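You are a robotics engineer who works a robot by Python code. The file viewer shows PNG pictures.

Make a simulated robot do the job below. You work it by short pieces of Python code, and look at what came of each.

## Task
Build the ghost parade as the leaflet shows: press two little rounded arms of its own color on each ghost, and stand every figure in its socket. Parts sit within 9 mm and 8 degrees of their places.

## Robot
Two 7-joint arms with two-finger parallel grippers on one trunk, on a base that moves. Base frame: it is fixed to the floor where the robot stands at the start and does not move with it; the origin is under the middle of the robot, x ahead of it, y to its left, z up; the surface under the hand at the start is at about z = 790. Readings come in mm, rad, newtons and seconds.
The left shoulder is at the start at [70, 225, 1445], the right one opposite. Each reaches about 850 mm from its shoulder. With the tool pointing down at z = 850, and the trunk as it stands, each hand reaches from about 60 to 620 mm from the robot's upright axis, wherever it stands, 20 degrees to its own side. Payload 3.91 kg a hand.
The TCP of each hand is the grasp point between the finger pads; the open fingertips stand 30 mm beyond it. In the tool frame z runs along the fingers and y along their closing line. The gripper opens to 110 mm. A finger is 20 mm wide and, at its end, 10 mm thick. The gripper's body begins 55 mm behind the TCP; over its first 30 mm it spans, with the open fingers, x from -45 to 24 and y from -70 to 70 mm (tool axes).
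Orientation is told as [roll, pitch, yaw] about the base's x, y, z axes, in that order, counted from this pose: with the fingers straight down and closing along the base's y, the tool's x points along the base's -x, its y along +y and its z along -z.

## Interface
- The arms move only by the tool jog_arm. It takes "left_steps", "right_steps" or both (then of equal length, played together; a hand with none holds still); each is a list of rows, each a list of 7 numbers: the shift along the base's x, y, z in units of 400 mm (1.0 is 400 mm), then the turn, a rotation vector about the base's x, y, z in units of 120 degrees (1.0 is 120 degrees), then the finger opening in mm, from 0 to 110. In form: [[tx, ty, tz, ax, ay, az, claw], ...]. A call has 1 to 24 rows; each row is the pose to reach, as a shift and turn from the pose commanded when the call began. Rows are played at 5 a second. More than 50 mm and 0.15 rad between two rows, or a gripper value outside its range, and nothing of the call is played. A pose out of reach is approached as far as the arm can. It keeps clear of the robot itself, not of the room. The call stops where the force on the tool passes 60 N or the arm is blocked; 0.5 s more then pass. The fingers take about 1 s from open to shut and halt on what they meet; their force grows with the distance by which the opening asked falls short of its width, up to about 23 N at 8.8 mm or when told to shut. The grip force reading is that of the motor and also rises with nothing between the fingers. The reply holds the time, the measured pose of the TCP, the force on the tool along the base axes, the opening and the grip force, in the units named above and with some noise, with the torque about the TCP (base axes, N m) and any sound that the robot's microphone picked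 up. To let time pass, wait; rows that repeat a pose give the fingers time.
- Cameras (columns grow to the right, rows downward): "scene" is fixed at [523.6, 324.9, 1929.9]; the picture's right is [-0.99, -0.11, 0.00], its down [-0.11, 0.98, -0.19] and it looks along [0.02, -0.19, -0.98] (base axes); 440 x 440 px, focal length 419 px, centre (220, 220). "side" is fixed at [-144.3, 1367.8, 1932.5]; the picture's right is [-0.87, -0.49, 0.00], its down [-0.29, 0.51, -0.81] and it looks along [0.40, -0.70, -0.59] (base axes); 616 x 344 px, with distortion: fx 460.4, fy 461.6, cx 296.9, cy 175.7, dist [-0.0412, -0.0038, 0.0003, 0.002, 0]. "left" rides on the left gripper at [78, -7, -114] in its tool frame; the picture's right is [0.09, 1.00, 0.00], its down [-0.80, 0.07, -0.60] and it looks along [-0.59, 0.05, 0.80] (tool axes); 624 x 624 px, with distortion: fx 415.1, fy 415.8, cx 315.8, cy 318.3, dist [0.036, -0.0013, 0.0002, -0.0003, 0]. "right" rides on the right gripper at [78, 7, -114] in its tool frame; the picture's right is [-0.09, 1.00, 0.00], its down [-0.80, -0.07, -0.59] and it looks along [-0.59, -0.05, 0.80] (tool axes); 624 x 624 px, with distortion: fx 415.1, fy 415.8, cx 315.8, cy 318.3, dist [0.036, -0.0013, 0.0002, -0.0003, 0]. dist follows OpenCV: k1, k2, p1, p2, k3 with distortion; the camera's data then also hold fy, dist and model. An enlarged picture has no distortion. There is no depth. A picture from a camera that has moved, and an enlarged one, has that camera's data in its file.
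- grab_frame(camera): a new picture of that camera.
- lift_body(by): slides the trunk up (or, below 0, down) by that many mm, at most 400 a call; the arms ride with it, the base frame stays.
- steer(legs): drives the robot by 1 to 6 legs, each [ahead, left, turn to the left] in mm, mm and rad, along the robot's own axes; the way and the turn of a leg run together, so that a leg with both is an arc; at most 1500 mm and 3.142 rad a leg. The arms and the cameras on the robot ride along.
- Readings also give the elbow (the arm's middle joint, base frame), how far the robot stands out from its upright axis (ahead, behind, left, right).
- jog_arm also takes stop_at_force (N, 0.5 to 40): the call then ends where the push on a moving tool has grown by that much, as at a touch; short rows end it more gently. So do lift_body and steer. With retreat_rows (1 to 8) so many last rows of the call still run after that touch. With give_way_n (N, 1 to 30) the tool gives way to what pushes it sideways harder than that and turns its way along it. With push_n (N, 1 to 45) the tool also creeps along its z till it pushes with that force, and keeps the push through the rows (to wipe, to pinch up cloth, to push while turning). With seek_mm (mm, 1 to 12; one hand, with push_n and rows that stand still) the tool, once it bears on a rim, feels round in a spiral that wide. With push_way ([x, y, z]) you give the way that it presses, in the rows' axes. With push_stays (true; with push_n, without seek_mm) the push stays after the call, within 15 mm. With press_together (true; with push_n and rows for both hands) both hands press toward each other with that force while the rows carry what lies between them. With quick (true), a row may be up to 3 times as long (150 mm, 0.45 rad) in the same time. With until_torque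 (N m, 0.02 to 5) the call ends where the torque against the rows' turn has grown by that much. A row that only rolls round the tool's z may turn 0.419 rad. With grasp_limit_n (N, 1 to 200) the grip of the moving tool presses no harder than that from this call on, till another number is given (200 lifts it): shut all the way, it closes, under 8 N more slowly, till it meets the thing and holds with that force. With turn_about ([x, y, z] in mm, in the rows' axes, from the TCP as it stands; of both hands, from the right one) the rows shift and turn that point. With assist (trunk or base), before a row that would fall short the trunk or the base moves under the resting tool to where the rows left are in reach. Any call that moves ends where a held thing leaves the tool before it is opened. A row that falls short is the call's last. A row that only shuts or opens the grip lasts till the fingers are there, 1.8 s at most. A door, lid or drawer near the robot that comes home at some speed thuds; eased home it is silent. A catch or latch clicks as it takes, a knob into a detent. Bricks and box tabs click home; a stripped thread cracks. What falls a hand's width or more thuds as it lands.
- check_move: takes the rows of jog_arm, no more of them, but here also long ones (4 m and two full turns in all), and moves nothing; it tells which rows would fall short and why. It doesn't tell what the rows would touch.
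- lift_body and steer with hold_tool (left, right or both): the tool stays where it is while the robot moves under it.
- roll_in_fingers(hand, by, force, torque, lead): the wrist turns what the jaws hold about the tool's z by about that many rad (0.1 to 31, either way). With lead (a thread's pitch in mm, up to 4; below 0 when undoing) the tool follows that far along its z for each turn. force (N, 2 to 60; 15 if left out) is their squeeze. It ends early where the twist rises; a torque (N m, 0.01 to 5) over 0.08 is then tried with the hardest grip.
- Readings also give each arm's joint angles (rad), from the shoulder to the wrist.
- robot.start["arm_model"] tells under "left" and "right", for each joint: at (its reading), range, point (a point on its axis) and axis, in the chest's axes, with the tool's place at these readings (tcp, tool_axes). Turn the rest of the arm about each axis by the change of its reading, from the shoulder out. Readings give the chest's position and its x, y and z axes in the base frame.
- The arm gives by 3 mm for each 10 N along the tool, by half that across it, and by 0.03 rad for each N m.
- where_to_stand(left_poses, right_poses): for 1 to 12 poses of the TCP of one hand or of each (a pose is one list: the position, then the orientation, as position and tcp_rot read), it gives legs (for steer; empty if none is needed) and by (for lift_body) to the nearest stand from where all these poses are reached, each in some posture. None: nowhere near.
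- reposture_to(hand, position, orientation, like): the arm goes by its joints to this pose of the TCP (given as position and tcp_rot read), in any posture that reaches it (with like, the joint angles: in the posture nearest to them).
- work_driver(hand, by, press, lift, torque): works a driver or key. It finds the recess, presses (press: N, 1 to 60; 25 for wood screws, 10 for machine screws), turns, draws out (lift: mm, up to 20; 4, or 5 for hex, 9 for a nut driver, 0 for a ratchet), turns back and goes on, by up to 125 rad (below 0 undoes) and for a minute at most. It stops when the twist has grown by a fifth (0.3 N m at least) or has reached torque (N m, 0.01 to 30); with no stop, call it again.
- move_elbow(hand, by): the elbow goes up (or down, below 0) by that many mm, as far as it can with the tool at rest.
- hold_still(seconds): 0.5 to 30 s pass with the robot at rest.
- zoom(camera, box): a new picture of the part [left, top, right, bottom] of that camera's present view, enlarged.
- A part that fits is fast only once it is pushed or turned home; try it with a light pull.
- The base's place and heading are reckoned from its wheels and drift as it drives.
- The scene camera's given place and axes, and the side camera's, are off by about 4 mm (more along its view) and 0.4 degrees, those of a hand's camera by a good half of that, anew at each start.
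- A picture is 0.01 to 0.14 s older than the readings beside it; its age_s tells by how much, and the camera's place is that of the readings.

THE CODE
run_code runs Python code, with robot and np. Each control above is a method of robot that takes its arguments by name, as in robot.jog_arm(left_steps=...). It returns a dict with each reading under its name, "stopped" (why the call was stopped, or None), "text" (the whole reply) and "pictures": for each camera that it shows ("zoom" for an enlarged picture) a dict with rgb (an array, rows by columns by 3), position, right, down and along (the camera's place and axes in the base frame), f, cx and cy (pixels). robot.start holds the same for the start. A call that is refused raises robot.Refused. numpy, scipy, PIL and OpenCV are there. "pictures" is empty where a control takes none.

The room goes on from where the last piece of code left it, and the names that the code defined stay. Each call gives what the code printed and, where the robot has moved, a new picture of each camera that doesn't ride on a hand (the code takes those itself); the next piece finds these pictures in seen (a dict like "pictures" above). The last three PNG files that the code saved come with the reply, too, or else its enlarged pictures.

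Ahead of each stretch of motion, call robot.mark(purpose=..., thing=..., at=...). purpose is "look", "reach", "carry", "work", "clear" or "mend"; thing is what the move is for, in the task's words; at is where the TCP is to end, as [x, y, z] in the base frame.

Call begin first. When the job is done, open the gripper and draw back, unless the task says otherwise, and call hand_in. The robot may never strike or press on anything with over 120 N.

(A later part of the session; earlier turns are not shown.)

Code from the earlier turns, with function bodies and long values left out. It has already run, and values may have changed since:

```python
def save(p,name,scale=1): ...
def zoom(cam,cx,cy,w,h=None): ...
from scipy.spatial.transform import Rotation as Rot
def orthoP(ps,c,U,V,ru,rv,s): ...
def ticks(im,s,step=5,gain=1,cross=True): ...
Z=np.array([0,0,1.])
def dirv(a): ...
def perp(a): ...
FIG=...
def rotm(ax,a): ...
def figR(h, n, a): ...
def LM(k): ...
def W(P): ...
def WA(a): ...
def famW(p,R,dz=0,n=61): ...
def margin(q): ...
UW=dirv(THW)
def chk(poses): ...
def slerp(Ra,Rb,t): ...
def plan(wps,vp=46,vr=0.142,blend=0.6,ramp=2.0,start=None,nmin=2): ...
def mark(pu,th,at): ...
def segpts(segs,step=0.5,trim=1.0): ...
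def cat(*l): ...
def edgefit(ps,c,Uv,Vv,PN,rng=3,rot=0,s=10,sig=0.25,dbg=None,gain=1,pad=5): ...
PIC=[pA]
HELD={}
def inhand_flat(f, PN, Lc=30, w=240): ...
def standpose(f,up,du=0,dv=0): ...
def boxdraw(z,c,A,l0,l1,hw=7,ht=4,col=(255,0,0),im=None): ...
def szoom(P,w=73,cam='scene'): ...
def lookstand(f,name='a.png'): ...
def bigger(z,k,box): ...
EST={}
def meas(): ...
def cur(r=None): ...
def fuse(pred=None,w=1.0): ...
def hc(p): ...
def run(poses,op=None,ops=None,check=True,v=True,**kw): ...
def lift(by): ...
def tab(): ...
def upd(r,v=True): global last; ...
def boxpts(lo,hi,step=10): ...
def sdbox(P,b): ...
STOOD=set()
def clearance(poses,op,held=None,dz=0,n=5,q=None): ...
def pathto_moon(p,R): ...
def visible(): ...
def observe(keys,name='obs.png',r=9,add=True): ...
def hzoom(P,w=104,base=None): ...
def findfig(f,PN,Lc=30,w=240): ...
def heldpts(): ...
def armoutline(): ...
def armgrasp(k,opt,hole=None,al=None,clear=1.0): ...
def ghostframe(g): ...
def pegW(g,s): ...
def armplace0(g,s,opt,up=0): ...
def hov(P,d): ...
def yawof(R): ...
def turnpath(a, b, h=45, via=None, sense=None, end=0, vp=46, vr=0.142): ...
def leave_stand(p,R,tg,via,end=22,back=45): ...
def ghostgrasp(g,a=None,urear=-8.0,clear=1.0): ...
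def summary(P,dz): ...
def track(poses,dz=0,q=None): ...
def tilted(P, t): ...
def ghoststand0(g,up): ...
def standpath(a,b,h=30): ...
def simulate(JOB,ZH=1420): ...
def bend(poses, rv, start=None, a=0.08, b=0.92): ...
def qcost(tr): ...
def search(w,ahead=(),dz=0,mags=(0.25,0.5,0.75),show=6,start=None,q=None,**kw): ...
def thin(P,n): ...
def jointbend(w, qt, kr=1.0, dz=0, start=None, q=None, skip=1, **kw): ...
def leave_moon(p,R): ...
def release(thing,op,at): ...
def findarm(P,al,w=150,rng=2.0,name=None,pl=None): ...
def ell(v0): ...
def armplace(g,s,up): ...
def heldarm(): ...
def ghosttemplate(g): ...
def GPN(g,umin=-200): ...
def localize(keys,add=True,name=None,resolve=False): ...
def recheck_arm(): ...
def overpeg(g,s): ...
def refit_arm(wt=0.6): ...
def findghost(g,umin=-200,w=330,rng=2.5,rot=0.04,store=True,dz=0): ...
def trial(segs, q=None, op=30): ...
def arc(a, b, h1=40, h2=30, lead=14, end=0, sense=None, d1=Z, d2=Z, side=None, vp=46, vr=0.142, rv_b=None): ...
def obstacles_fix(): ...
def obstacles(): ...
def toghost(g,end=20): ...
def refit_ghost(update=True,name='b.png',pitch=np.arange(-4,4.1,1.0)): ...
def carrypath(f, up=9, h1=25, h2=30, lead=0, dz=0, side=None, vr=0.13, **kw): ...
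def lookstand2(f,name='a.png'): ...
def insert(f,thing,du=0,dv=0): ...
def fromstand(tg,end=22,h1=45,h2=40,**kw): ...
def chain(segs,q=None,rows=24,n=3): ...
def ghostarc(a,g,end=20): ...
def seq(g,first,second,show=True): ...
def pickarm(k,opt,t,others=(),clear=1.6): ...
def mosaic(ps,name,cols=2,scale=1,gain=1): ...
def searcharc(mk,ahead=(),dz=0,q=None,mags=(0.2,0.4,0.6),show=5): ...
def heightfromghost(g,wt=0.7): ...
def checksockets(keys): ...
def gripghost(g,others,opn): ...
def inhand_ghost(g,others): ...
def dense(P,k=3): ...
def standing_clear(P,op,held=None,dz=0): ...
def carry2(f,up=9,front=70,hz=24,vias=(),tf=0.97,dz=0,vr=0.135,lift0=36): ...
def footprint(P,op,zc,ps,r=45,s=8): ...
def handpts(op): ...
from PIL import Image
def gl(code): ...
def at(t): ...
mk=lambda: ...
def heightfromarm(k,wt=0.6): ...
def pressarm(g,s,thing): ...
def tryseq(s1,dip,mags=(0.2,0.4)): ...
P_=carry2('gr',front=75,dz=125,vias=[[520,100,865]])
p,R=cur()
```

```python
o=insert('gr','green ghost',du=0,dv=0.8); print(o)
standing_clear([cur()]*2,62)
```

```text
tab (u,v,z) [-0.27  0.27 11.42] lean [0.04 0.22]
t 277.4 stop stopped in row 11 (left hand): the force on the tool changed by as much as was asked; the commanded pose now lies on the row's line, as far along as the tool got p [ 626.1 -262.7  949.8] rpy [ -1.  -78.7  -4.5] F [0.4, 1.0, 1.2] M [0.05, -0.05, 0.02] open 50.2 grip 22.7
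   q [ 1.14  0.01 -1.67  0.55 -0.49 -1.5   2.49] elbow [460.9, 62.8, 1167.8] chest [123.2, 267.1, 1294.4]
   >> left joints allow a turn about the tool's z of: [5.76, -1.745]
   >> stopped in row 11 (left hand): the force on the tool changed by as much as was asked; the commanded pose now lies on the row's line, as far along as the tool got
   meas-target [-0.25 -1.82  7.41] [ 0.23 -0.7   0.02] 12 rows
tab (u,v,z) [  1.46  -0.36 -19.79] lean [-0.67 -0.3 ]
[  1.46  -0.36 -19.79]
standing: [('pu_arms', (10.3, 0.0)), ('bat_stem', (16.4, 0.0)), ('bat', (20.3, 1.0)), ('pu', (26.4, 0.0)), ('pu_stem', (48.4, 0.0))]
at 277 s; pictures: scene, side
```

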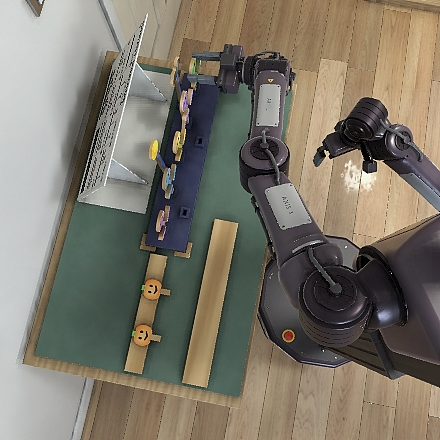

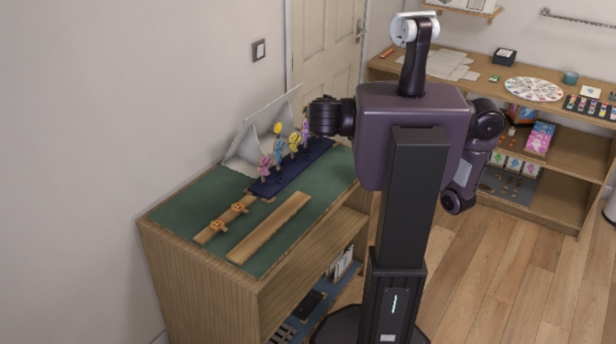

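```python
STOOD.add('gr'); HELD_gr=dict(HELD); HELD.clear()
print(FIG['p1'],FIG['p2'],W(FIG['p1'][0]),W(FIG['p2'][0]),LM('p1L'),LM('p1R'),LM('p2L'),LM('p2R'))
def pframe(f):
    L_,R_=LM(f+'L'),LM(f+'R'); return (L_+R_)/2,WA(FIG[f][1])
PP={f:pframe(f) for f in('p1','p2')}
def pgrasp(f,a,clear=1.2,uc=-3.5):
    c0,hd=PP[f]; h=dirv(hd); R=figR(h,Z,a); corner=c0+uc*h+Z*(-8+clear); tip=corner+10*R[:,0]
    return tip-30*R[:,2],R
def pheld(f,G):
    c0,hd=PP[f]; h=dirv(hd); return dict(f=f,e=G[1].T@(c0-51.8*h-4*Z-G[0]),A=G[1].T@np.c_[h,np.cross(Z,h),Z])
for adeg in (26,32):
    for f in('p2','p1'):
        G_=pgrasp(f,np.radians(adeg)); HELD.update(pheld(f,G_)); St=standpose(f,-20); HELD.clear()
        print('a',adeg,f,G_[0].round(),St[0].round())
        for dz in (0,60,125):
            fg=famW(*G_,dz=dz,n=41); fs=famW(*St,dz=dz,n=41)
            bg=max(fg,key=lambda t:margin(t[0])) if fg else None; bs=max(fs,key=lambda t:margin(t[0])) if fs else None
            print('   dz',dz,'grasp',len(fg),None if bg is None else (bg[0].round(2),round(margin(bg[0]),2)),'| stand',len(fs),None if bs is None else (bs[0].round(2),round(margin(bs[0]),2)))
        clearance([St],62,n=6)
```

```text
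(array([665.22, 441.56, 822.44]), np.float64(-0.07891864508549147)) (array([657.59, 324.04, 822.44]), np.float64(-0.07891864508549147)) [666.38 426.08 821.47] [656.49 308.46 821.47] [718.82 428.84 821.58] [717.26 413.17 821.58] [708.96 311.23 821.58] [707.4  295.54 821.58]
a 26 p2 [709. 303. 846.] [ 592. -105.  872.]
   dz 0 grasp 9 (array([ 1.48,  0.58,  2.28,  1.27,  1.22,  0.46, -2.4 ]), np.float64(0.25)) | stand 17 (array([ 0.85,  0.55, -1.58,  1.42,  0.07, -1.72,  2.1 ]), np.float64(0.29))
   dz 60 grasp 14 (array([ 1.08,  1.33, -2.05,  1.14, -0.94,  0.6 ,  2.4 ]), np.float64(0.52)) | stand 25 (array([ 0.72,  0.33, -1.69,  1.02,  1.01, -1.54,  1.35]), np.float64(0.46))
   dz 125 grasp 32 (array([ 0.81,  1.13, -1.91,  0.86, -0.83,  0.68,  2.4 ]), np.float64(0.6)) | stand 22 (array([ 0.65,  0.23, -1.62,  0.79,  0.56, -1.4 ,  1.8 ]), np.float64(0.61))
clear: [('hand', 'table', 19.3, 0), ('fing', 's_p2', 19.5, 0), ('fing', 'base', 30.6, 0), ('fing', 'ye', 36.9, 0), ('fing', 'pu', 37.2, 0), ('fing', 'ye_stem', 38.0, 0)] | my ik err 0.0 q [ 0.79  0.5  -1.34  1.35 -0.73 -1.73  2.71] rows 1
a 26 p1 [719. 421. 846.] [612.  98. 872.]
   dz 0 grasp 18 (array([-0.31,  1.67, -0.77,  1.25, -0.89,  0.7 ,  2.25]), np.float64(0.57)) | stand 10 (array([-0.42, -0.13, -0.14,  1.89,  1.08, -0.26,  0.  ]), np.float64(0.27))
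   dz 60 grasp 18 (array([ 0.87,  1.45, -2.02,  1.06, -0.82,  0.71,  2.25]), np.float64(0.54)) | stand 16 (array([ 0.9 ,  0.9 , -2.07,  1.76,  0.08, -1.7 ,  2.55]), np.float64(0.3))
   dz 125 grasp 26 (array([ 0.52,  1.21, -1.79,  0.75, -0.75,  0.79,  2.25]), np.float64(0.71)) | stand 21 (array([ 0.69,  0.66, -2.16,  1.37,  1.05, -1.6 ,  1.8 ]), np.float64(0.4))
clear: [('hand', 'rail1', 18.1, 0), ('hand', 'table', 19.3, 0), ('fing', 's_p1', 19.5, 0), ('fing', 'base', 30.6, 0), ('fing', 'pk', 37.2, 0), ('fing', 'bl', 37.4, 0)] | my ik err 0.0 q [ 0.56  1.03 -1.43  1.93 -0.71 -1.81  2.94] rows 1
a 32 p2 [712. 303. 846.] [ 592. -105.  875.]
   dz 0 grasp 5 (array([ 1.31,  1.37, -2.15,  1.12, -1.21,  0.68,  2.25]), np.float64(0.26)) | stand 17 (array([ 0.76,  0.59, -1.39,  1.47, -0.05, -1.68,  2.1 ]), np.float64(0.33))
   dz 60 grasp 10 (array([ 0.98,  1.21, -1.97,  0.91, -1.09,  0.75,  2.25]), np.float64(0.38)) | stand 25 (array([ 0.68,  0.4 , -1.53,  1.14,  0.91, -1.52,  1.35]), np.float64(0.49))
   dz 125 grasp 20 (array([ 0.77,  0.94, -1.98,  0.53, -0.97,  0.94,  2.25]), np.float64(0.5)) | stand 23 (array([ 0.61,  0.28, -1.47,  0.89,  0.61, -1.36,  1.65]), np.float64(0.65))
clear: [('fing', 's_p2', 20.0, 0), ('fing', 'base', 31.6, 0), ('hand', 'table', 36.9, 0), ('fing', 'ye', 36.9, 0), ('fing', 'pu', 37.2, 0), ('fing', 'ye_stem', 38.0, 0)] | my ik err 0.0 q [ 0.73  0.52 -1.2   1.4  -0.78 -1.69  2.66] rows 1
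a 32 p1 [722. 421. 846.] [612.  98. 875.]
   dz 0 grasp 9 (array([ 0.71,  1.48, -1.64,  0.97, -1.26,  0.7 ,  1.95]), np.float64(0.2)) | stand 12 (array([ 0.84,  1.13, -1.83,  2.02,  0.02, -1.68,  2.4 ]), np.float64(0.33))
   dz 60 grasp 16 (array([ 0.78,  1.3 , -1.98,  0.82, -0.99,  0.88,  2.1 ]), np.float64(0.48)) | stand 18 (array([ 0.81,  0.99, -1.89,  1.82, -0.05, -1.61,  2.55]), np.float64(0.39))
   dz 125 grasp 21 (array([ 0.62,  1.08, -2.12,  0.57, -0.58,  1.08,  2.4 ]), np.float64(0.44)) | stand 28 (array([ 0.62,  0.78, -1.96,  1.49,  0.92, -1.5 ,  1.8 ]), np.float64(0.51))
clear: [('fing', 's_p1', 20.0, 0), ('fing', 'base', 31.6, 0), ('hand', 'rail1', 32.3, 0), ('hand', 'table', 36.9, 0), ('fing', 'pk', 37.2, 0), ('fing', 'bl', 37.4, 0)] | my ik err 0.0 q [ 0.45  1.08 -1.25  1.99 -0.71 -1.71  2.85] rows 1
at 277 s; pictures: none, as the robot has not moved
```

```python
aP=np.radians(28)
def pcarry(f,G,front=45,hz=22,vias=(),tf=0.95,lift0=30,vr=0.14,up=9):
    p,R=G; ps,Rs=standpose(f,up); e=HELD['e']; s=LM('s_'+f); e0=p+R@e
    pts_=[e0+lift0*Z]+[np.array(v,float) for v in vias]+[s-front*UW+hz*Z]
    d=np.r_[0,np.cumsum(np.linalg.norm(np.diff(pts_,axis=0),axis=1))]; d=d/d[-1]*tf; w=[]
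    for i in range(len(pts_)-1):
        for t in np.linspace(0,1,5)[(1 if i else 0):]:
            Rq=slerp(R,Rs,d[i]+t*(d[i+1]-d[i])); w.append((pts_[i]+t*(pts_[i+1]-pts_[i])-Rq@e,Rq))
    w+=[(s-6*UW+(hz-3)*Z-Rs@e,Rs),(ps,Rs)]
    return [(p+4*Z,R),(p+14*Z,R)]+plan(w,start=(p+14*Z,R),blend=0.45,vp=40,vr=vr)
G2=pgrasp('p2',aP); G1=pgrasp('p1',aP); p,R=cur()
for dz in (0,60,125):
    print('======== dz',dz)
    st=(p-45*R[:,2]+dz*Z,R)
    PA=arc(st,G2,lead=0,h1=30,h2=30,end=22,d1=-R[:,2],d2=-G2[1][:,2],side=[-90,25,0]); standing_clear(PA,62); 
    q_=clearance([st]+PA+[G2],62,dz=dz,n=4); print(np.round([margin(t[0]) for t in track([st]+PA+[G2],dz)],2))
    HELD.update(pheld('p2',G2)); PB=pcarry('p2',G2,vias=[[560,240,865]]); standing_clear(PB,51,heldpts()); print(np.round([margin(t[0]) for t in track(PB,dz,q_)],2)); S2=standpose('p2',-20); q_=clearance(PB+[S2],51,heldpts(),dz=dz,q=q_,n=4); HELD.clear()
    PC=arc(S2,G1,lead=28,h1=30,h2=30,end=22,d1=-S2[1][:,2],d2=-G1[1][:,2],side=[-80,25,0]); standing_clear(PC,62); print(np.round([margin(t[0]) for t in track(PC,dz,q_)],2)); q_=clearance(PC+[G1],62,dz=dz,q=q_,n=4)
    HELD.update(pheld('p1',G1)); PD=pcarry('p1',G1,vias=[[575,250,865]]); standing_clear(PD,51,heldpts()); print(np.round([margin(t[0]) for t in track(PD,dz,q_)],2)); S1=standpose('p1',-20); q_=clearance(PD+[S1],51,heldpts(),dz=dz,q=q_,n=4); HELD.clear()
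```

```text
======== dz 0
standing: [('pk', (-3.7, 12.0)), ('pk_arms', (-1.3, 12.0)), ('pk_stem', (-0.7, 11.7)), ('pu_arms', (31.5, 0.0)), ('gr_arms', (34.0, 0.0))]
clear: [('hand', 'pk', -3.7, 13), ('fing', 'pk_arms', -1.3, 13), ('fing', 'rail2', 1.3, 17), ('fing', 'p2', 5.0, 17)] | my ik err 88.5 q [ 0.1   0.21  1.03  1.42 -0.   -2.01 -0.05] rows 18
[0.37 0.33 0.22 0.14 0.1  0.11 0.15 0.21 0.27 0.28 0.24 0.14 0.02 0.   0.   0.   0.   0.  ]
standing: [('pk_arms', (8.4, 4.0)), ('pk', (17.5, 4.3)), ('ye_arms', (25.7, 16.0)), ('pu_arms', (25.8, 16.0)), ('ye', (35.7, 16.0))]
[0.   0.   0.   0.   0.   0.   0.06 0.17 0.25 0.27 0.33 0.29 0.25 0.21 0.19 0.23 0.25]
clear: [('held', 's_p2', -6.9, 17), ('held', 'base', 0.3, 17), ('held', 'rail2', 4.1, 0), ('fing', 'rail2', 5.3, 0)] | my ik err 96.4 q [ 0.81  0.57 -1.49  1.44 -0.06 -1.71  2.17] rows 18
standing: [('pk_arms', (48.0, 10.3)), ('ye_arms', (56.7, 0.0)), ('ye', (61.6, 0.0)), ('pu', (61.7, 0.0)), ('ye_stem', (62.7, 0.0))]
[0.23 0.21 0.2  0.22 0.28 0.34 0.24 0.19 0.19 0.25 0.12 0.   0.   0.   0.   0.  ]
clear: [('fing', 'rail2', 1.3, 16), ('fing', 'p1', 5.0, 16), ('fing', 'table', 13.3, 16), ('fing', 'p1_stem', 23.9, 13)] | my ik err 70.7 q [-0.03  0.32  1.21  1.33  0.04 -2.01 -0.3 ] rows 17
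standing: [('pk_arms', (26.0, 15.0)), ('bl_arms', (26.1, 15.0)), ('pk', (36.0, 15.0)), ('bl', (36.1, 15.0)), ('pk_stem', (38.9, 15.0))]
[0.   0.   0.   0.   0.   0.01 0.14 0.12 0.09 0.06 0.1  0.13 0.2  0.19 0.2  0.21]
clear: [('held', 's_p1', -6.9, 16), ('held', 'base', 0.3, 16), ('held', 'rail2', 4.1, 0), ('fing', 'rail2', 5.3, 0)] | my ik err 72.0 q [ 0.6   1.07 -1.48  1.96 -0.59 -1.76  2.84] rows 17
======== dz 60
standing: [('pk', (-2.8, 12.0)), ('pk_arms', (-0.4, 12.0)), ('pk_stem', (0.3, 11.7)), ('bl_arms', (38.2, 10.7)), ('bl', (50.7, 10.3))]
clear: [('hand', 'pk', -2.8, 13), ('fing', 'pk_arms', -0.4, 13), ('fing', 'rail2', 1.3, 17), ('fing', 'p2', 5.0, 17)] | my ik err 7.6 q [ 0.13  0.21  1.1   1.23 -0.2  -1.97  0.09] rows 18
[0.37 0.33 0.23 0.15 0.13 0.14 0.19 0.27 0.34 0.38 0.27 0.15 0.15 0.06 0.   0.   0.   0.04]
standing: [('pk_arms', (8.4, 4.0)), ('pk', (17.5, 4.3)), ('ye_arms', (25.7, 16.0)), ('pu_arms', (25.8, 16.0)), ('ye', (35.7, 16.0))]
[0.03 0.   0.   0.   0.03 0.12 0.18 0.29 0.39 0.42 0.48 0.43 0.37 0.31 0.29 0.33 0.36]
clear: [('held', 's_p2', -6.9, 17), ('held', 'base', 0.3, 17), ('held', 'rail2', 4.1, 0), ('fing', 'rail2', 5.3, 0)] | my ik err 12.0 q [ 0.77  0.45 -1.63  1.21  0.31 -1.59  1.95] rows 18
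standing: [('pk_arms', (48.0, 10.3)), ('ye_arms', (56.7, 0.0)), ('ye', (61.6, 0.0)), ('pu', (61.7, 0.0)), ('ye_stem', (62.7, 0.0))]
[0.33 0.32 0.31 0.33 0.39 0.48 0.42 0.35 0.28 0.04 0.07 0.2  0.09 0.04 0.03 0.04]
clear: [('fing', 'rail2', 1.3, 16), ('fing', 'p1', 5.0, 16), ('fing', 'table', 13.3, 16), ('fing', 'p1_stem', 23.9, 13)] | my ik err 0.0 q [ 0.01  0.33  1.26  1.13 -0.14 -1.92 -0.15] rows 17
standing: [('pk_arms', (26.0, 15.0)), ('bl_arms', (26.1, 15.0)), ('pk', (36.0, 15.0)), ('bl', (36.1, 15.0)), ('pk_stem', (38.9, 15.0))]
[0.07 0.04 0.02 0.02 0.08 0.18 0.11 0.   0.   0.22 0.28 0.07 0.11 0.18 0.24 0.26]
clear: [('held', 's_p1', -6.9, 16), ('held', 'base', 0.3, 16), ('held', 'rail2', 4.1, 0), ('fing', 'rail2', 5.3, 0)] | my ik err 0.8 q [-0.35  0.07 -0.29  1.66  1.18 -0.37  0.27] rows 17
======== dz 125
standing: [('pk', (-4.6, 13.0)), ('pk_arms', (4.0, 12.7)), ('pk_stem', (6.3, 12.3)), ('bl_arms', (46.2, 11.3)), ('bl', (51.8, 11.0))]
clear: [('hand', 'pk', -4.6, 14), ('fing', 'rail2', 1.3, 18), ('fing', 'p2', 5.0, 18), ('fing', 'pk_arms', 5.1, 14)] | my ik err 0.0 q [ 0.17  0.35  1.18  0.82 -0.77 -1.74  0.59] rows 19
[0.37 0.33 0.24 0.17 0.15 0.17 0.22 0.3  0.39 0.47 0.49 0.28 0.19 0.23 0.16 0.14 0.17 0.2  0.27]
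standing: [('pk_arms', (8.4, 4.0)), ('pk', (17.5, 4.3)), ('ye_arms', (25.7, 16.0)), ('pu_arms', (25.8, 16.0)), ('ye', (35.7, 16.0))]
[0.25 0.2  0.16 0.11 0.15 0.18 0.14 0.32 0.6  0.61 0.64 0.57 0.5  0.44 0.42 0.47 0.49]
clear: [('held', 's_p2', -6.9, 17), ('held', 'base', 0.3, 17), ('held', 'rail2', 4.1, 0), ('fing', 'rail2', 5.3, 0)] | my ik err 0.0 q [ 0.72  0.3  -1.64  0.9   0.11 -1.44  2.2 ] rows 18
standing: [('pk_arms', (48.0, 10.3)), ('ye_arms', (56.7, 0.0)), ('ye', (61.6, 0.0)), ('pu', (61.7, 0.0)), ('ye_stem', (62.7, 0.0))]
[0.48 0.46 0.44 0.46 0.51 0.61 0.61 0.56 0.47 0.44 0.25 0.17 0.14 0.09 0.05 0.27]
clear: [('fing', 'rail2', 1.3, 16), ('fing', 'p1', 5.0, 16), ('fing', 'table', 13.3, 16), ('fing', 'p1_stem', 23.9, 13)] | my ik err 0.0 q [ 0.44  0.98 -1.57  0.31 -1.13  0.83  1.85] rows 17
standing: [('pk_arms', (26.0, 15.0)), ('bl_arms', (26.1, 15.0)), ('pk', (36.0, 15.0)), ('bl', (36.1, 15.0)), ('pk_stem', (38.9, 15.0))]
[0.28 0.23 0.2  0.43 0.4  0.24 0.2  0.2  0.27 0.42 0.44 0.53 0.46 0.29 0.31 0.34]
clear: [('held', 's_p1', -6.9, 16), ('held', 'base', 0.3, 16), ('held', 'rail2', 4.1, 0), ('fing', 'rail2', 5.3, 0)] | my ik err 0.0 q [ 0.68  0.71 -2.1   1.42  0.97 -1.57  1.84] rows 17
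at 277 s; pictures: none, as the robot has not moved
```

```python
aP=np.radians(27); G2=pgrasp('p2',aP); G1=pgrasp('p1',aP); p,R=cur(); dz=125
def bez(a,b,C1,C2,end=22,s0=0.0,s1=1.0,lead=0,rv_b=None):
    A=a[0]-lead*a[1][:,2]; D=b[0]-end*b[1][:,2]; w=[]
    for t in np.linspace(0,1,41)[1:]:
        pp=(1-t)**3*A+3*t*(1-t)**2*np.array(C1,float)+3*t*t*(1-t)*np.array(C2,float)+t**3*D; u=np.clip((t-s0)/(s1-s0),0,1); s=0.5*u+0.5*(3*u*u-2*u**3); Rq=slerp(a[1],b[1],s)
        if rv_b is not None: Rq=Rot.from_rotvec(np.array(rv_b)*np.sin(np.pi*s)).as_matrix()@Rq
        w.append((pp,Rq))
    w[-1]=(D,b[1])
    return ([(A,a[1])] if lead else [])+plan(w,start=(A,a[1]),blend=0)
st=(p-45*R[:,2]+dz*Z,R)
for C1,C2 in (([560,-100,1070],[600,320,960]),([540,0,1040],[590,340,940]),([550,50,1050],[640,350,960]),([560,100,1060],[680,340,980])):
    PA=bez(st,G2,C1,C2); standing_clear(PA[2:],62); tr=track([st]+PA+[G2],dz); print(len(PA),max(t[1] for t in tr).round(1),np.round([margin(t[0]) for t in tr],2),tr[-1][0])
q_=tr[-1][0]
HELD.update(pheld('p2',G2))
for vias in ([[560,260,865]],[[545,250,865]],[[535,230,865]]):
    PB=pcarry('p2',G2,vias=vias,front=50); standing_clear(PB,51,heldpts()); tr=track(PB,dz,q_); print(len(PB),max(t[1] for t in tr).round(1),np.round([margin(t[0]) for t in tr],2)); clearance(PB,51,heldpts(),dz=dz,q=q_,n=7)
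HELD.clear()
```

```text
standing: [('pk', (19.6, 10.7)), ('pk_arms', (27.8, 10.3)), ('pk_stem', (36.5, 10.3)), ('bl_arms', (48.6, 7.3)), ('bl', (58.7, 6.7))]
17 0.0 [0.37 0.33 0.24 0.18 0.16 0.18 0.24 0.32 0.4  0.43 0.43 0.26 0.14 0.18 0.14 0.12 0.17 0.2  0.27] [ 0.16  0.32  1.17  0.88 -0.7  -1.74  0.53]
standing: [('pk_arms', (33.7, 12.0)), ('pk', (34.1, 11.3)), ('pk_stem', (52.2, 11.3)), ('bl_arms', (65.1, 7.3)), ('bl', (75.1, 6.7))]
18 0.0 [0.37 0.33 0.23 0.15 0.12 0.13 0.17 0.24 0.35 0.39 0.36 0.38 0.28 0.13 0.18 0.14 0.12 0.17 0.2  0.28] [ 0.17  0.35  1.19  0.82 -0.84 -1.73  0.66]
standing: [('pk_arms', (33.8, 9.7)), ('pk', (38.5, 11.3)), ('pk_stem', (50.6, 8.7)), ('bl_arms', (54.1, 7.3)), ('bl', (57.2, 6.7))]
18 0.0 [0.37 0.33 0.23 0.14 0.11 0.11 0.16 0.24 0.36 0.35 0.32 0.35 0.23 0.14 0.22 0.14 0.11 0.16 0.2  0.27] [ 0.16  0.34  1.18  0.84 -0.8  -1.73  0.62]
standing: [('pk_arms', (22.1, 10.7)), ('pk', (29.6, 9.7)), ('pk_stem', (35.2, 9.3)), ('bl', (49.0, 7.0)), ('bl_arms', (54.7, 7.7))]
19 0.0 [0.37 0.33 0.23 0.14 0.1  0.1  0.13 0.2  0.31 0.35 0.3  0.31 0.35 0.17 0.17 0.2  0.14 0.12 0.17 0.2  0.27] [ 0.16  0.32  1.17  0.89 -0.68 -1.74  0.51]
standing: [('pk_arms', (16.1, 4.0)), ('ye_arms', (25.7, 17.0)), ('pu_arms', (25.8, 17.0)), ('pk', (27.5, 4.3)), ('ye', (35.7, 17.0))]
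18 0.0 [0.25 0.21 0.17 0.14 0.17 0.17 0.12 0.24 0.5  0.57 0.61 0.6  0.53 0.47 0.42 0.41 0.46 0.49]
clear: [('held', 'rail2', 4.1, 0), ('fing', 'rail2', 5.3, 0), ('held', 's_p2', 9.0, 17), ('hand', 'pk_arms', 16.1, 4), ('held', 'table', 16.1, 0), ('fing', 'table', 17.3, 0), ('held', 'ye_arms', 25.7, 17)] | my ik err 0.0 q [ 0.75  0.37 -1.64  1.04  0.18 -1.52  2.12] rows 18
standing: [('pk_arms', (14.0, 4.0)), ('ye_arms', (25.7, 17.0)), ('pu_arms', (25.8, 17.0)), ('pk', (26.8, 4.3)), ('ye', (35.7, 17.0))]
18 0.0 [0.25 0.21 0.17 0.14 0.18 0.17 0.08 0.22 0.5  0.55 0.59 0.6  0.53 0.46 0.42 0.41 0.46 0.49]
clear: [('held', 'rail2', 4.1, 0), ('fing', 'rail2', 5.3, 0), ('held', 's_p2', 9.0, 17), ('hand', 'pk_arms', 14.0, 4), ('held', 'table', 16.1, 0), ('fing', 'table', 17.3, 0), ('held', 'ye_arms', 25.7, 17)] | my ik err 0.0 q [ 0.75  0.37 -1.64  1.04  0.16 -1.52  2.14] rows 18
standing: [('pk_arms', (9.3, 4.0)), ('pk', (20.6, 4.3)), ('ye_arms', (25.7, 17.0)), ('pu_arms', (25.8, 17.0)), ('ye', (35.7, 17.0))]
18 0.0 [0.25 0.21 0.17 0.14 0.18 0.18 0.09 0.2  0.5  0.53 0.58 0.59 0.52 0.46 0.41 0.41 0.46 0.49]
clear: [('held', 'rail2', 4.1, 0), ('fing', 'rail2', 5.3, 0), ('held', 's_p2', 9.0, 17), ('hand', 'pk_arms', 9.3, 4), ('held', 'table', 16.1, 0), ('fing', 'table', 17.3, 0), ('hand', 'pk', 22.4, 4)] | my ik err 0.0 q [ 0.76  0.37 -1.64  1.04  0.14 -1.52  2.16] rows 18
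at 277 s; pictures: none, as the robot has not moved
```

```python
p,R=cur(); release('green ghost',62,p-45*R[:,2]); p,R=cur()
r=run([(p-d*R[:,2],R) for d in (10,28,42,45)],op=62); fuse()
mark('reach','pumpkin',G2[0]); r=lift(125); fuse()
PA=bez(cur(),G2,[540,0,1040],[590,340,940]); m_=standing_clear(PA,62); clearance(PA+[G2],62,n=6); chk(PA+[G2])
z_=szoom(LM('s_gr')+70*Z,110,'scene'); save(z_,'a.png')
```

```text
released 62.0 [0.5, -0.8, -0.1] 278.3
t 279.3 stop None p [ 583.9 -258.7  959.4] rpy [ -1.3 -78.2  -4.2] F [0.3, 0.2, -1.0] M [0.03, 0.02, 0.01] open 62.0 grip 0.0
   q [ 1.11  0.04 -1.58  0.71 -0.55 -1.66  2.51] elbow [467.3, 66.2, 1163.7] chest [123.2, 266.9, 1294.5]
   >> left joints allow a turn about the tool's z of: [5.934, -1.92]
   meas-target [0.64 0.66 1.87] [0.05 0.   0.02] 4 rows
t 281.4 stop None p [ 581.9 -259.4 1083.8] rpy [ -1.2 -78.2  -4.2] F [-0.1, 0.6, 0.2] M [0.02, 0.0, 0.01] open 62.0 grip 0.0
   q [ 1.11  0.03 -1.58  0.7  -0.57 -1.66  2.53] elbow [462.7, 66.5, 1289.2] chest [123.1, 266.0, 1421.5]
standing: [('pk_arms', (33.7, 14.0)), ('pk', (34.1, 13.7)), ('pk_stem', (52.1, 13.3)), ('bl_arms', (65.3, 9.3)), ('bl', (75.3, 8.7))]
clear: [('fing', 'rail2', 1.3, 18), ('fing', 'p2', 5.0, 18), ('fing', 'table', 13.3, 18), ('fing', 'p2_stem', 24.0, 18), ('hand', 'pk_arms', 33.7, 14), ('hand', 'pk', 38.9, 14)] | my ik err 0.0 q [ 0.16  0.36  1.18  0.81 -0.85 -1.72  0.67] rows 19
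every row is in reach
at 281 s; pictures: scene, side, a.png
```

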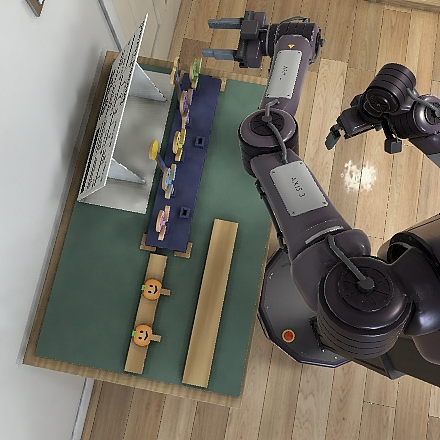

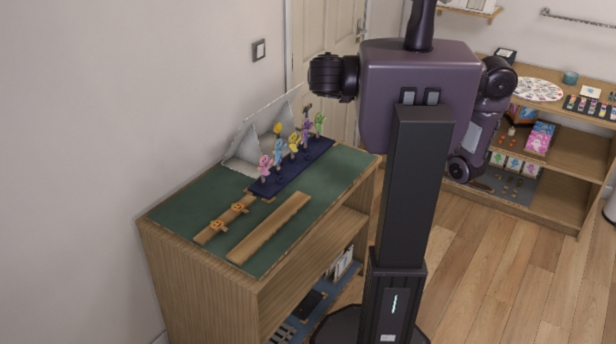

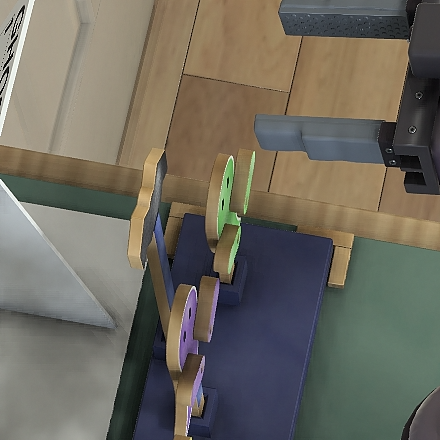

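```python
r=run(PA,op=62); fuse(); print(visible()); Image.fromarray(PIC[0]['rgb']).save('h.png')
```

```text
t 286.9 stop None p [721.1 302.4 867.7] rpy [ 0.  27.2 -5.7] F [-0.4, 0.0, -0.4] M [-0.04, -0.01, -0.02] open 62.0 grip 0.0
   q [ 0.39  0.98 -0.67  0.46 -1.46  0.02  1.76] elbow [606.4, 348.9, 1260.9] chest [125.8, 268.4, 1420.7]
   >> left joints allow a turn about the tool's z of: [5.585, -1.222]
   meas-target [ 1.5  -0.16  2.13] [ 0.01  0.21 -0.05] 18 rows
[('ye2', [287.0, 82.0]), ('p1L', [595.0, 282.0]), ('p1R', [560.0, 280.0]), ('p2L', [334.0, 267.0]), ('p2R', [298.0, 264.0])]
at 287 s; pictures: scene, side, h.png
```

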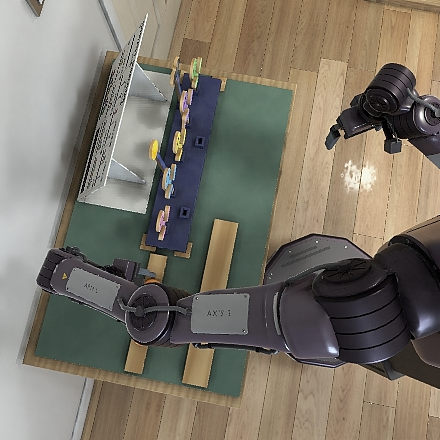

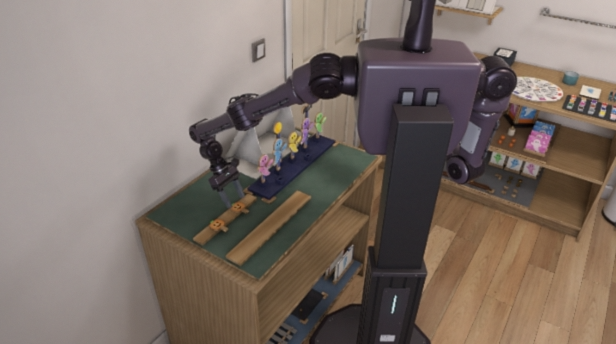

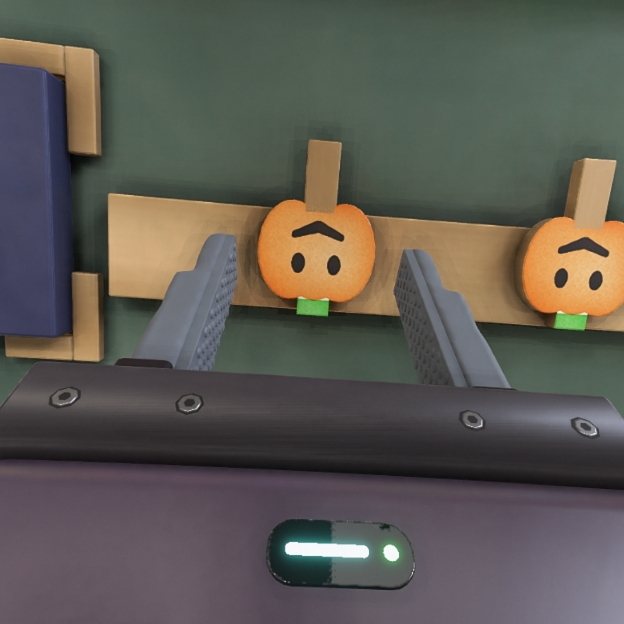

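```python
localize(['p2L','p2R','p1L','p1R'],add=True,resolve=True,name='b.png')
PP={f:pframe(f) for f in('p1','p2')}
c0,hd=PP['p2']; z=hc(hzoom(c0-15*dirv(hd),230))
im=orthoP([z],c0-15*dirv(hd),dirv(hd),perp(hd),42,32,10); im=im[0] if isinstance(im,(list,tuple)) else im
save({'rgb':np.asarray(ticks(im,10))},'a.png')
```

```text
p2L off [-0.66 -0.03  0.  ] area 42.4
p2R off [-0.67 -0.05  0.  ] area 43.0
p1L off [-0.66  0.3   0.  ] area 42.4
p1R off [-0.68  0.23  0.  ] area 43.1
rms 0.45 mount [-1.19 -2.26 -1.56] [-0.22  0.1   0.04] +- [0.19 0.29 0.33] T [ -5.3  -13.59] -1.065 z [811.56 821.64 821.75 839.88] +- 0.37
view noise 0.54 0.095 last [ 0.29 -0.04 -0.13]
localize [ 0.45 -0.1  -0.2 ] [-0.01 -0.   -0.01] rms 0.08
at 287 s; pictures: b.png, a.png
```

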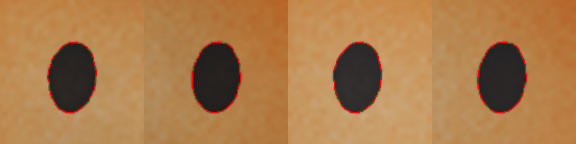

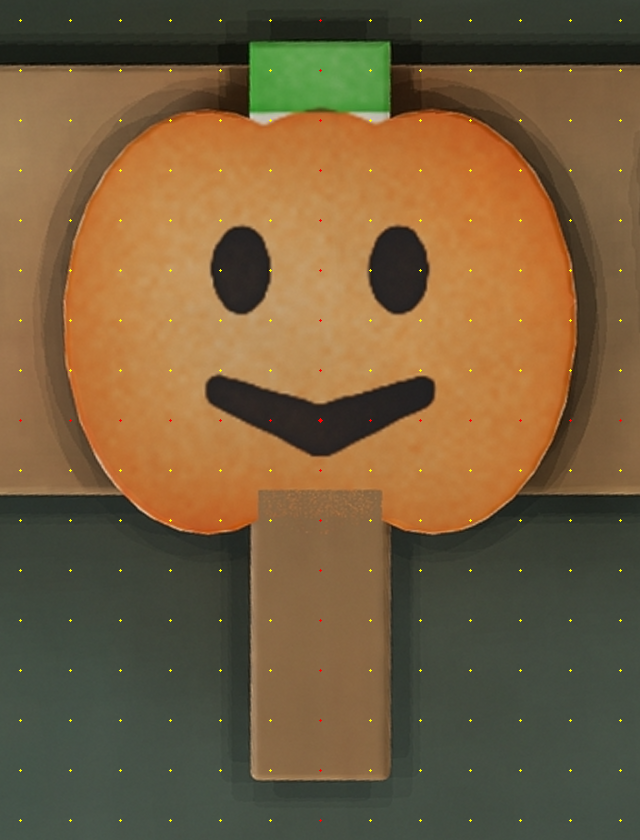

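```python
PUMP=cat(ell(7.9),ell(-7.9),segpts([((-51,6.95),(-27,6.95)),((-51,-6.95),(-27,-6.95)),((-51,-6.95),(-51,6.95)),((22.8,-7),(22.8,7)),((16,7),(22.8,7)),((16,-7),(22.8,-7)),((-10.7,10),(-13.4,0)),((-10.7,-10),(-13.4,0)),((-13.4,10.5),(-18.7,0)),((-13.4,-10.5),(-18.7,0))],step=0.4,trim=0.8))
def findpump(f,store=True):
    c0,hd=PP[f]; d=[]; z=hc(hzoom(c0-15*dirv(hd),230)); Q,x,s_=edgefit([z],c0,dirv(hd),perp(hd),PUMP,rng=2.5,rot=0.04,s=10,sig=0.2,dbg=d,pad=0)
    print('pumpkin',f,'off',(Q-c0)[:2],'turn',np.degrees(x[2]).round(2),'score',round(s_,3))
    if store: PP[f]=(Q,hd+x[2])
    return d[0][int(d[0].shape[0]*0.25):]
def heightfrompump(f,wt=0.6):
    c0,hd=PP[f]; z=hc(hzoom(c0-15*dirv(hd),230)); Q,x,s_=edgefit([z],c0,dirv(hd),perp(hd),PUMP,rng=2,rot=0.03,s=10,sig=0.2,pad=0); hd+=x[2]
    rd=Q-15*dirv(hd)-z['position']; rd/=abs(rd[2]); dzs=np.array([-1.6,-0.8,0,0.8,1.6]); sc=[edgefit([z],Q+dz*rd,dirv(hd),perp(hd),PUMP,rng=0.3,rot=0.004,s=10,sig=0.2,pad=0)[2] for dz in dzs]
    i=int(np.clip(np.argmax(sc),1,3)); k=np.polyfit(dzs[i-1:i+2],sc[i-1:i+2],2); dz=float(np.clip(-k[1]/2/k[0],-2,2)) if k[0]<0 else 0.
    print('height from pumpkin',round(dz,2),np.round(sc,3)); EST['p'][2]+=wt*dz
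dd=findpump('p2'); heightfrompump('p2',0); save({'rgb':dd},'a.png')
def grippump(f):
    G_=pgrasp(f,aP,clear=1.3); print('from',cur()[0]-G_[0])
    P_=plan([(G_[0]-12*G_[1][:,2],G_[1]),G_],vp=8,ramp=1.5,blend=0.3); clearance(P_,62,n=4)
    r=run(P_,stop_at_force=6)
    if r['stopped']: print('STOPPED on the way down'); return False
    r=run([cur()],op=0,check=False); return True
def inhand_pump(f):
    heightfrompump(f); d=findpump(f); c0,hd=PP[f]; h=dirv(hd); pt,Rt=cur()
    HELD.clear(); HELD.update(f=f,e=Rt.T@(c0-51.4*h-4*Z-pt),A=Rt.T@np.c_[h,np.cross(Z,h),Z],ref=zoom('left',318,250,240),Lc=30)
    print('tab end in tool',HELD['e'],'h',HELD['A'][:,0]); save({'rgb':d},'b.png')
ok=grippump('p2'); print(ok)
if ok: inhand_pump('p2')
```

```text
pumpkin p2 off [-0.05 -0.  ] turn 0.1 score 0.517
height from pumpkin -0.27 [0.49 0.51 0.52 0.5  0.46]
from [12.09 -1.07 21.26]
clear: [('fing', 'rail2', 1.5, 4), ('fing', 'p2', 5.0, 4), ('fing', 'table', 13.5, 4), ('fing', 'p2_stem', 24.0, 4)] | my ik err 0.0 q [ 0.47  0.98 -1.07  0.51 -1.31  0.31  1.89] rows 5
t 288.6 stop None p [708.2 303.3 846.8] rpy [ 0.1 26.7 -5.8] F [-0.4, -1.1, 0.1] M [-0.01, -0.01, -0.02] open 62.0 grip 0.0
   q [ 0.37  0.98 -0.83  0.54 -1.36  0.15  1.85] elbow [602.8, 353.4, 1259.1] chest [125.7, 268.4, 1421.4]
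   >> left joints allow a turn about the tool's z of: [5.76, -1.396]
   meas-target [-1.22 -0.06  0.11] [ 0.08 -0.22 -0.3 ] 5 rows
t 289.8 stop None p [707.9 302.5 847.1] rpy [ 0.2 27.2 -5.6] F [0.0, -0.2, 2.3] M [-0.03, -0.01, 0.04] open 49.8 grip 22.9
   q [ 0.4   0.97 -0.85  0.5  -1.37  0.15  1.83] elbow [602.3, 349.4, 1259.2] chest [125.3, 268.1, 1421.4]
   >> left joints allow a turn about the tool's z of: [5.76, -1.396]
   meas-target [-0.98 -0.02  0.6 ] [ 0.18  0.2  -0.04] 1 rows
True
height from pumpkin 0.15 [0.45 0.48 0.5  0.49 0.45]
pumpkin p2 off [ 0.04 -0.15] turn 0.06 score 0.5
tab end in tool [32.98 -0.26 49.25] h [-0.89  0.   -0.45]
at 290 s; pictures: scene, side, a.png, b.png
```

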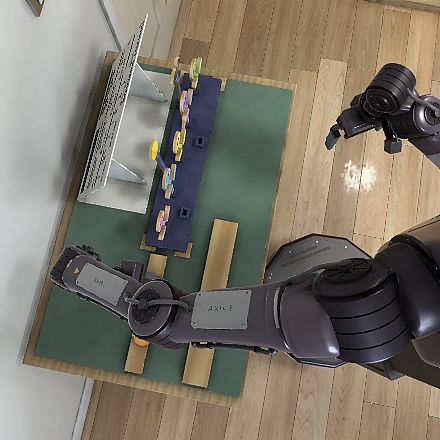

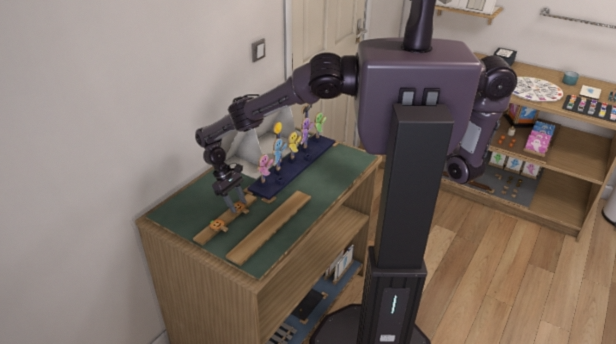

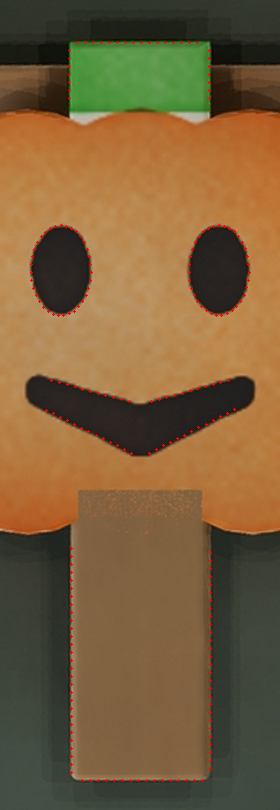

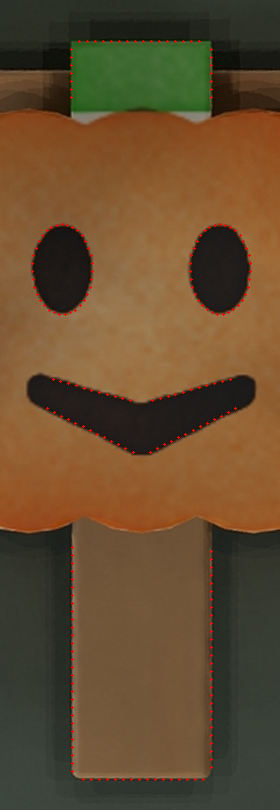

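```python
C=[]
for vias in ([[570,300,860],[540,200,862]],[[560,305,860],[535,210,862]],[[580,305,858],[545,215,862],[535,50,862]]):
    PB=pcarry('p2',cur(),vias=vias,front=50); standing_clear(PB,51,heldpts()); tr=track(PB); print(len(PB),max(t[1] for t in tr).round(1),np.round([margin(t[0]) for t in tr],2)); clearance(PB,51,heldpts(),n=8); chk(PB+[standpose('p2',-26)]); C.append(PB)
```

```text
standing: [('ye_arms', (25.7, 17.0)), ('pu_arms', (25.8, 17.0)), ('pk_arms', (35.7, 4.0)), ('ye', (35.7, 17.0)), ('pu', (35.8, 17.0))]
18 0.0 [0.11 0.13 0.18 0.36 0.47 0.31 0.24 0.2  0.18 0.21 0.28 0.35 0.38 0.37 0.34 0.32 0.31 0.31]
clear: [('held', 'rail2', 4.2, 0), ('fing', 'rail2', 5.8, 0), ('held', 's_p2', 9.0, 17), ('held', 'table', 16.2, 0), ('fing', 'table', 17.8, 0), ('held', 'ye_arms', 25.7, 17), ('held', 'pu_arms', 25.8, 17), ('fing', 'ye_arms', 28.7, 17)] | my ik err 0.0 q [ 0.82  0.32 -1.63  0.98 -0.47 -1.5   2.7 ] rows 18
every row is in reach
standing: [('ye_arms', (25.7, 18.0)), ('pu_arms', (25.8, 18.0)), ('ye', (35.7, 18.0)), ('pu', (35.8, 18.0)), ('pk_arms', (38.8, 4.0))]
19 0.0 [0.11 0.13 0.18 0.35 0.49 0.32 0.25 0.2  0.18 0.19 0.25 0.31 0.36 0.38 0.36 0.34 0.32 0.31 0.3 ]
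clear: [('held', 'rail2', 4.2, 0), ('fing', 'rail2', 5.8, 0), ('held', 's_p2', 9.0, 18), ('held', 'table', 16.2, 0), ('fing', 'table', 17.8, 0), ('held', 'ye_arms', 25.7, 18), ('held', 'pu_arms', 25.8, 18), ('fing', 'ye_arms', 28.7, 18)] | my ik err 0.0 q [ 0.82  0.32 -1.63  0.98 -0.47 -1.5   2.7 ] rows 19
every row is in reach
standing: [('ye_arms', (25.7, 17.0)), ('pu_arms', (25.8, 17.0)), ('ye', (35.7, 17.0)), ('pu', (35.8, 17.0)), ('pk_arms', (36.4, 4.3))]
18 0.0 [0.11 0.13 0.18 0.36 0.47 0.32 0.24 0.2  0.18 0.2  0.27 0.32 0.34 0.32 0.3  0.29 0.29 0.3 ]
clear: [('held', 'rail2', 4.2, 0), ('fing', 'rail2', 5.8, 0), ('held', 's_p2', 9.0, 17), ('held', 'table', 16.2, 0), ('fing', 'table', 17.8, 0), ('held', 'ye_arms', 25.7, 17), ('held', 'pu_arms', 25.8, 17), ('fing', 'ye_arms', 28.7, 17)] | my ik err 0.0 q [ 0.82  0.32 -1.63  0.98 -0.47 -1.5   2.7 ] rows 18
every row is in reach
at 290 s; pictures: scene, side
```

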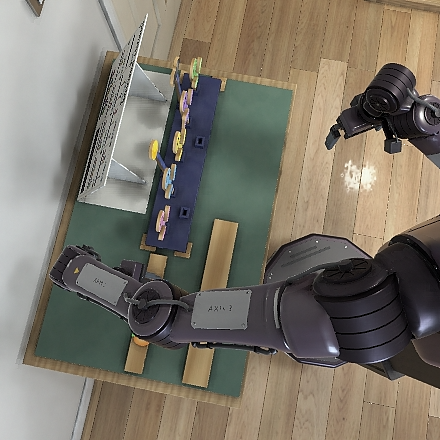

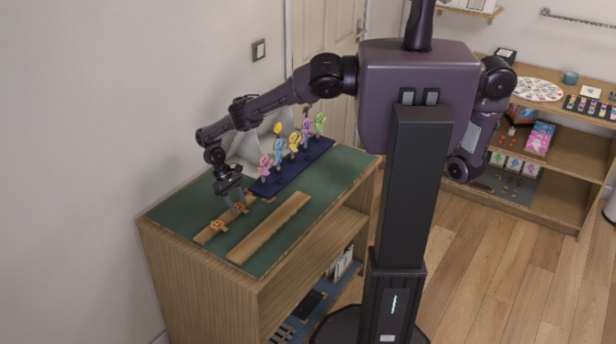

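```python
mark('carry','pumpkin',C[0][-1][0]); r=run(C[0]); fuse()
def refit_pump(pitch=np.arange(-4,4.1,1.0)):
    pt,Rt=cur(); A=Rt@HELD['A']; c0=pt+Rt@HELD['e']+51.4*A[:,0]+4*A[:,2]; zr=zoom('left',318,250,240); z=hc(zr); piv=c0-5*A[:,0]-3*A[:,2]; out=[]
    for t in pitch:
        Rr=rotm(A[:,1],np.radians(t)); B=Rr@A; c2=piv+Rr@(c0-piv)
        Q,x,s_=edgefit([z],c2,B[:,0],B[:,1],PUMP,rng=0.6,rot=0.02,s=10,sig=0.2,pad=0); out.append((s_,t,x))
    sc=np.array([o[0] for o in out]); i=int(np.clip(np.argmax(sc),1,len(sc)-2)); k=np.polyfit(pitch[i-1:i+2],sc[i-1:i+2],2)
    print('pitch scores',sc.round(3),'best',round(-k[1]/2/k[0],2),'shift',out[i][2]*[1,1,57.3])
    a=HELD['ref']['rgb'].astype(float); b=zr['rgb'].astype(float)
    mosaic([a,b,np.stack([a.mean(-1)/a.mean(),b.mean(-1)/b.mean(),b.mean(-1)/b.mean()],-1)*110],'b.png',cols=3,scale=0.9)
refit_pump(); lookstand2('p2'); Image.fromarray(PIC[0]['rgb']).save('h.png')
```

```text
t 294.7 stop None p [ 591.6 -103.9  899.1] rpy [ -0.4 -62.9  -5.2] F [-0.3, -0.3, -0.3] M [0.03, -0.03, -0.01] open 49.8 grip 22.9
   q [ 0.81  0.35 -1.63  1.03 -0.38 -1.52  2.63] elbow [518.9, 166.8, 1219.1] chest [123.7, 266.4, 1420.8]
   >> left joints allow a turn about the tool's z of: [6.283, -2.269]
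   meas-target [-0.15  1.22 -1.36] [-0.39  0.09  0.03] 18 rows
pitch scores [0.43 0.44 0.46 0.47 0.47 0.46 0.44 0.43 0.42] best -0.76 shift [-0.06  0.01  0.14]
tab (u,v,z) [-0.31  0.85  7.62] lean [0.05 0.4 ]
at 295 s; pictures: scene, side, b.png, a.png, h.png
```

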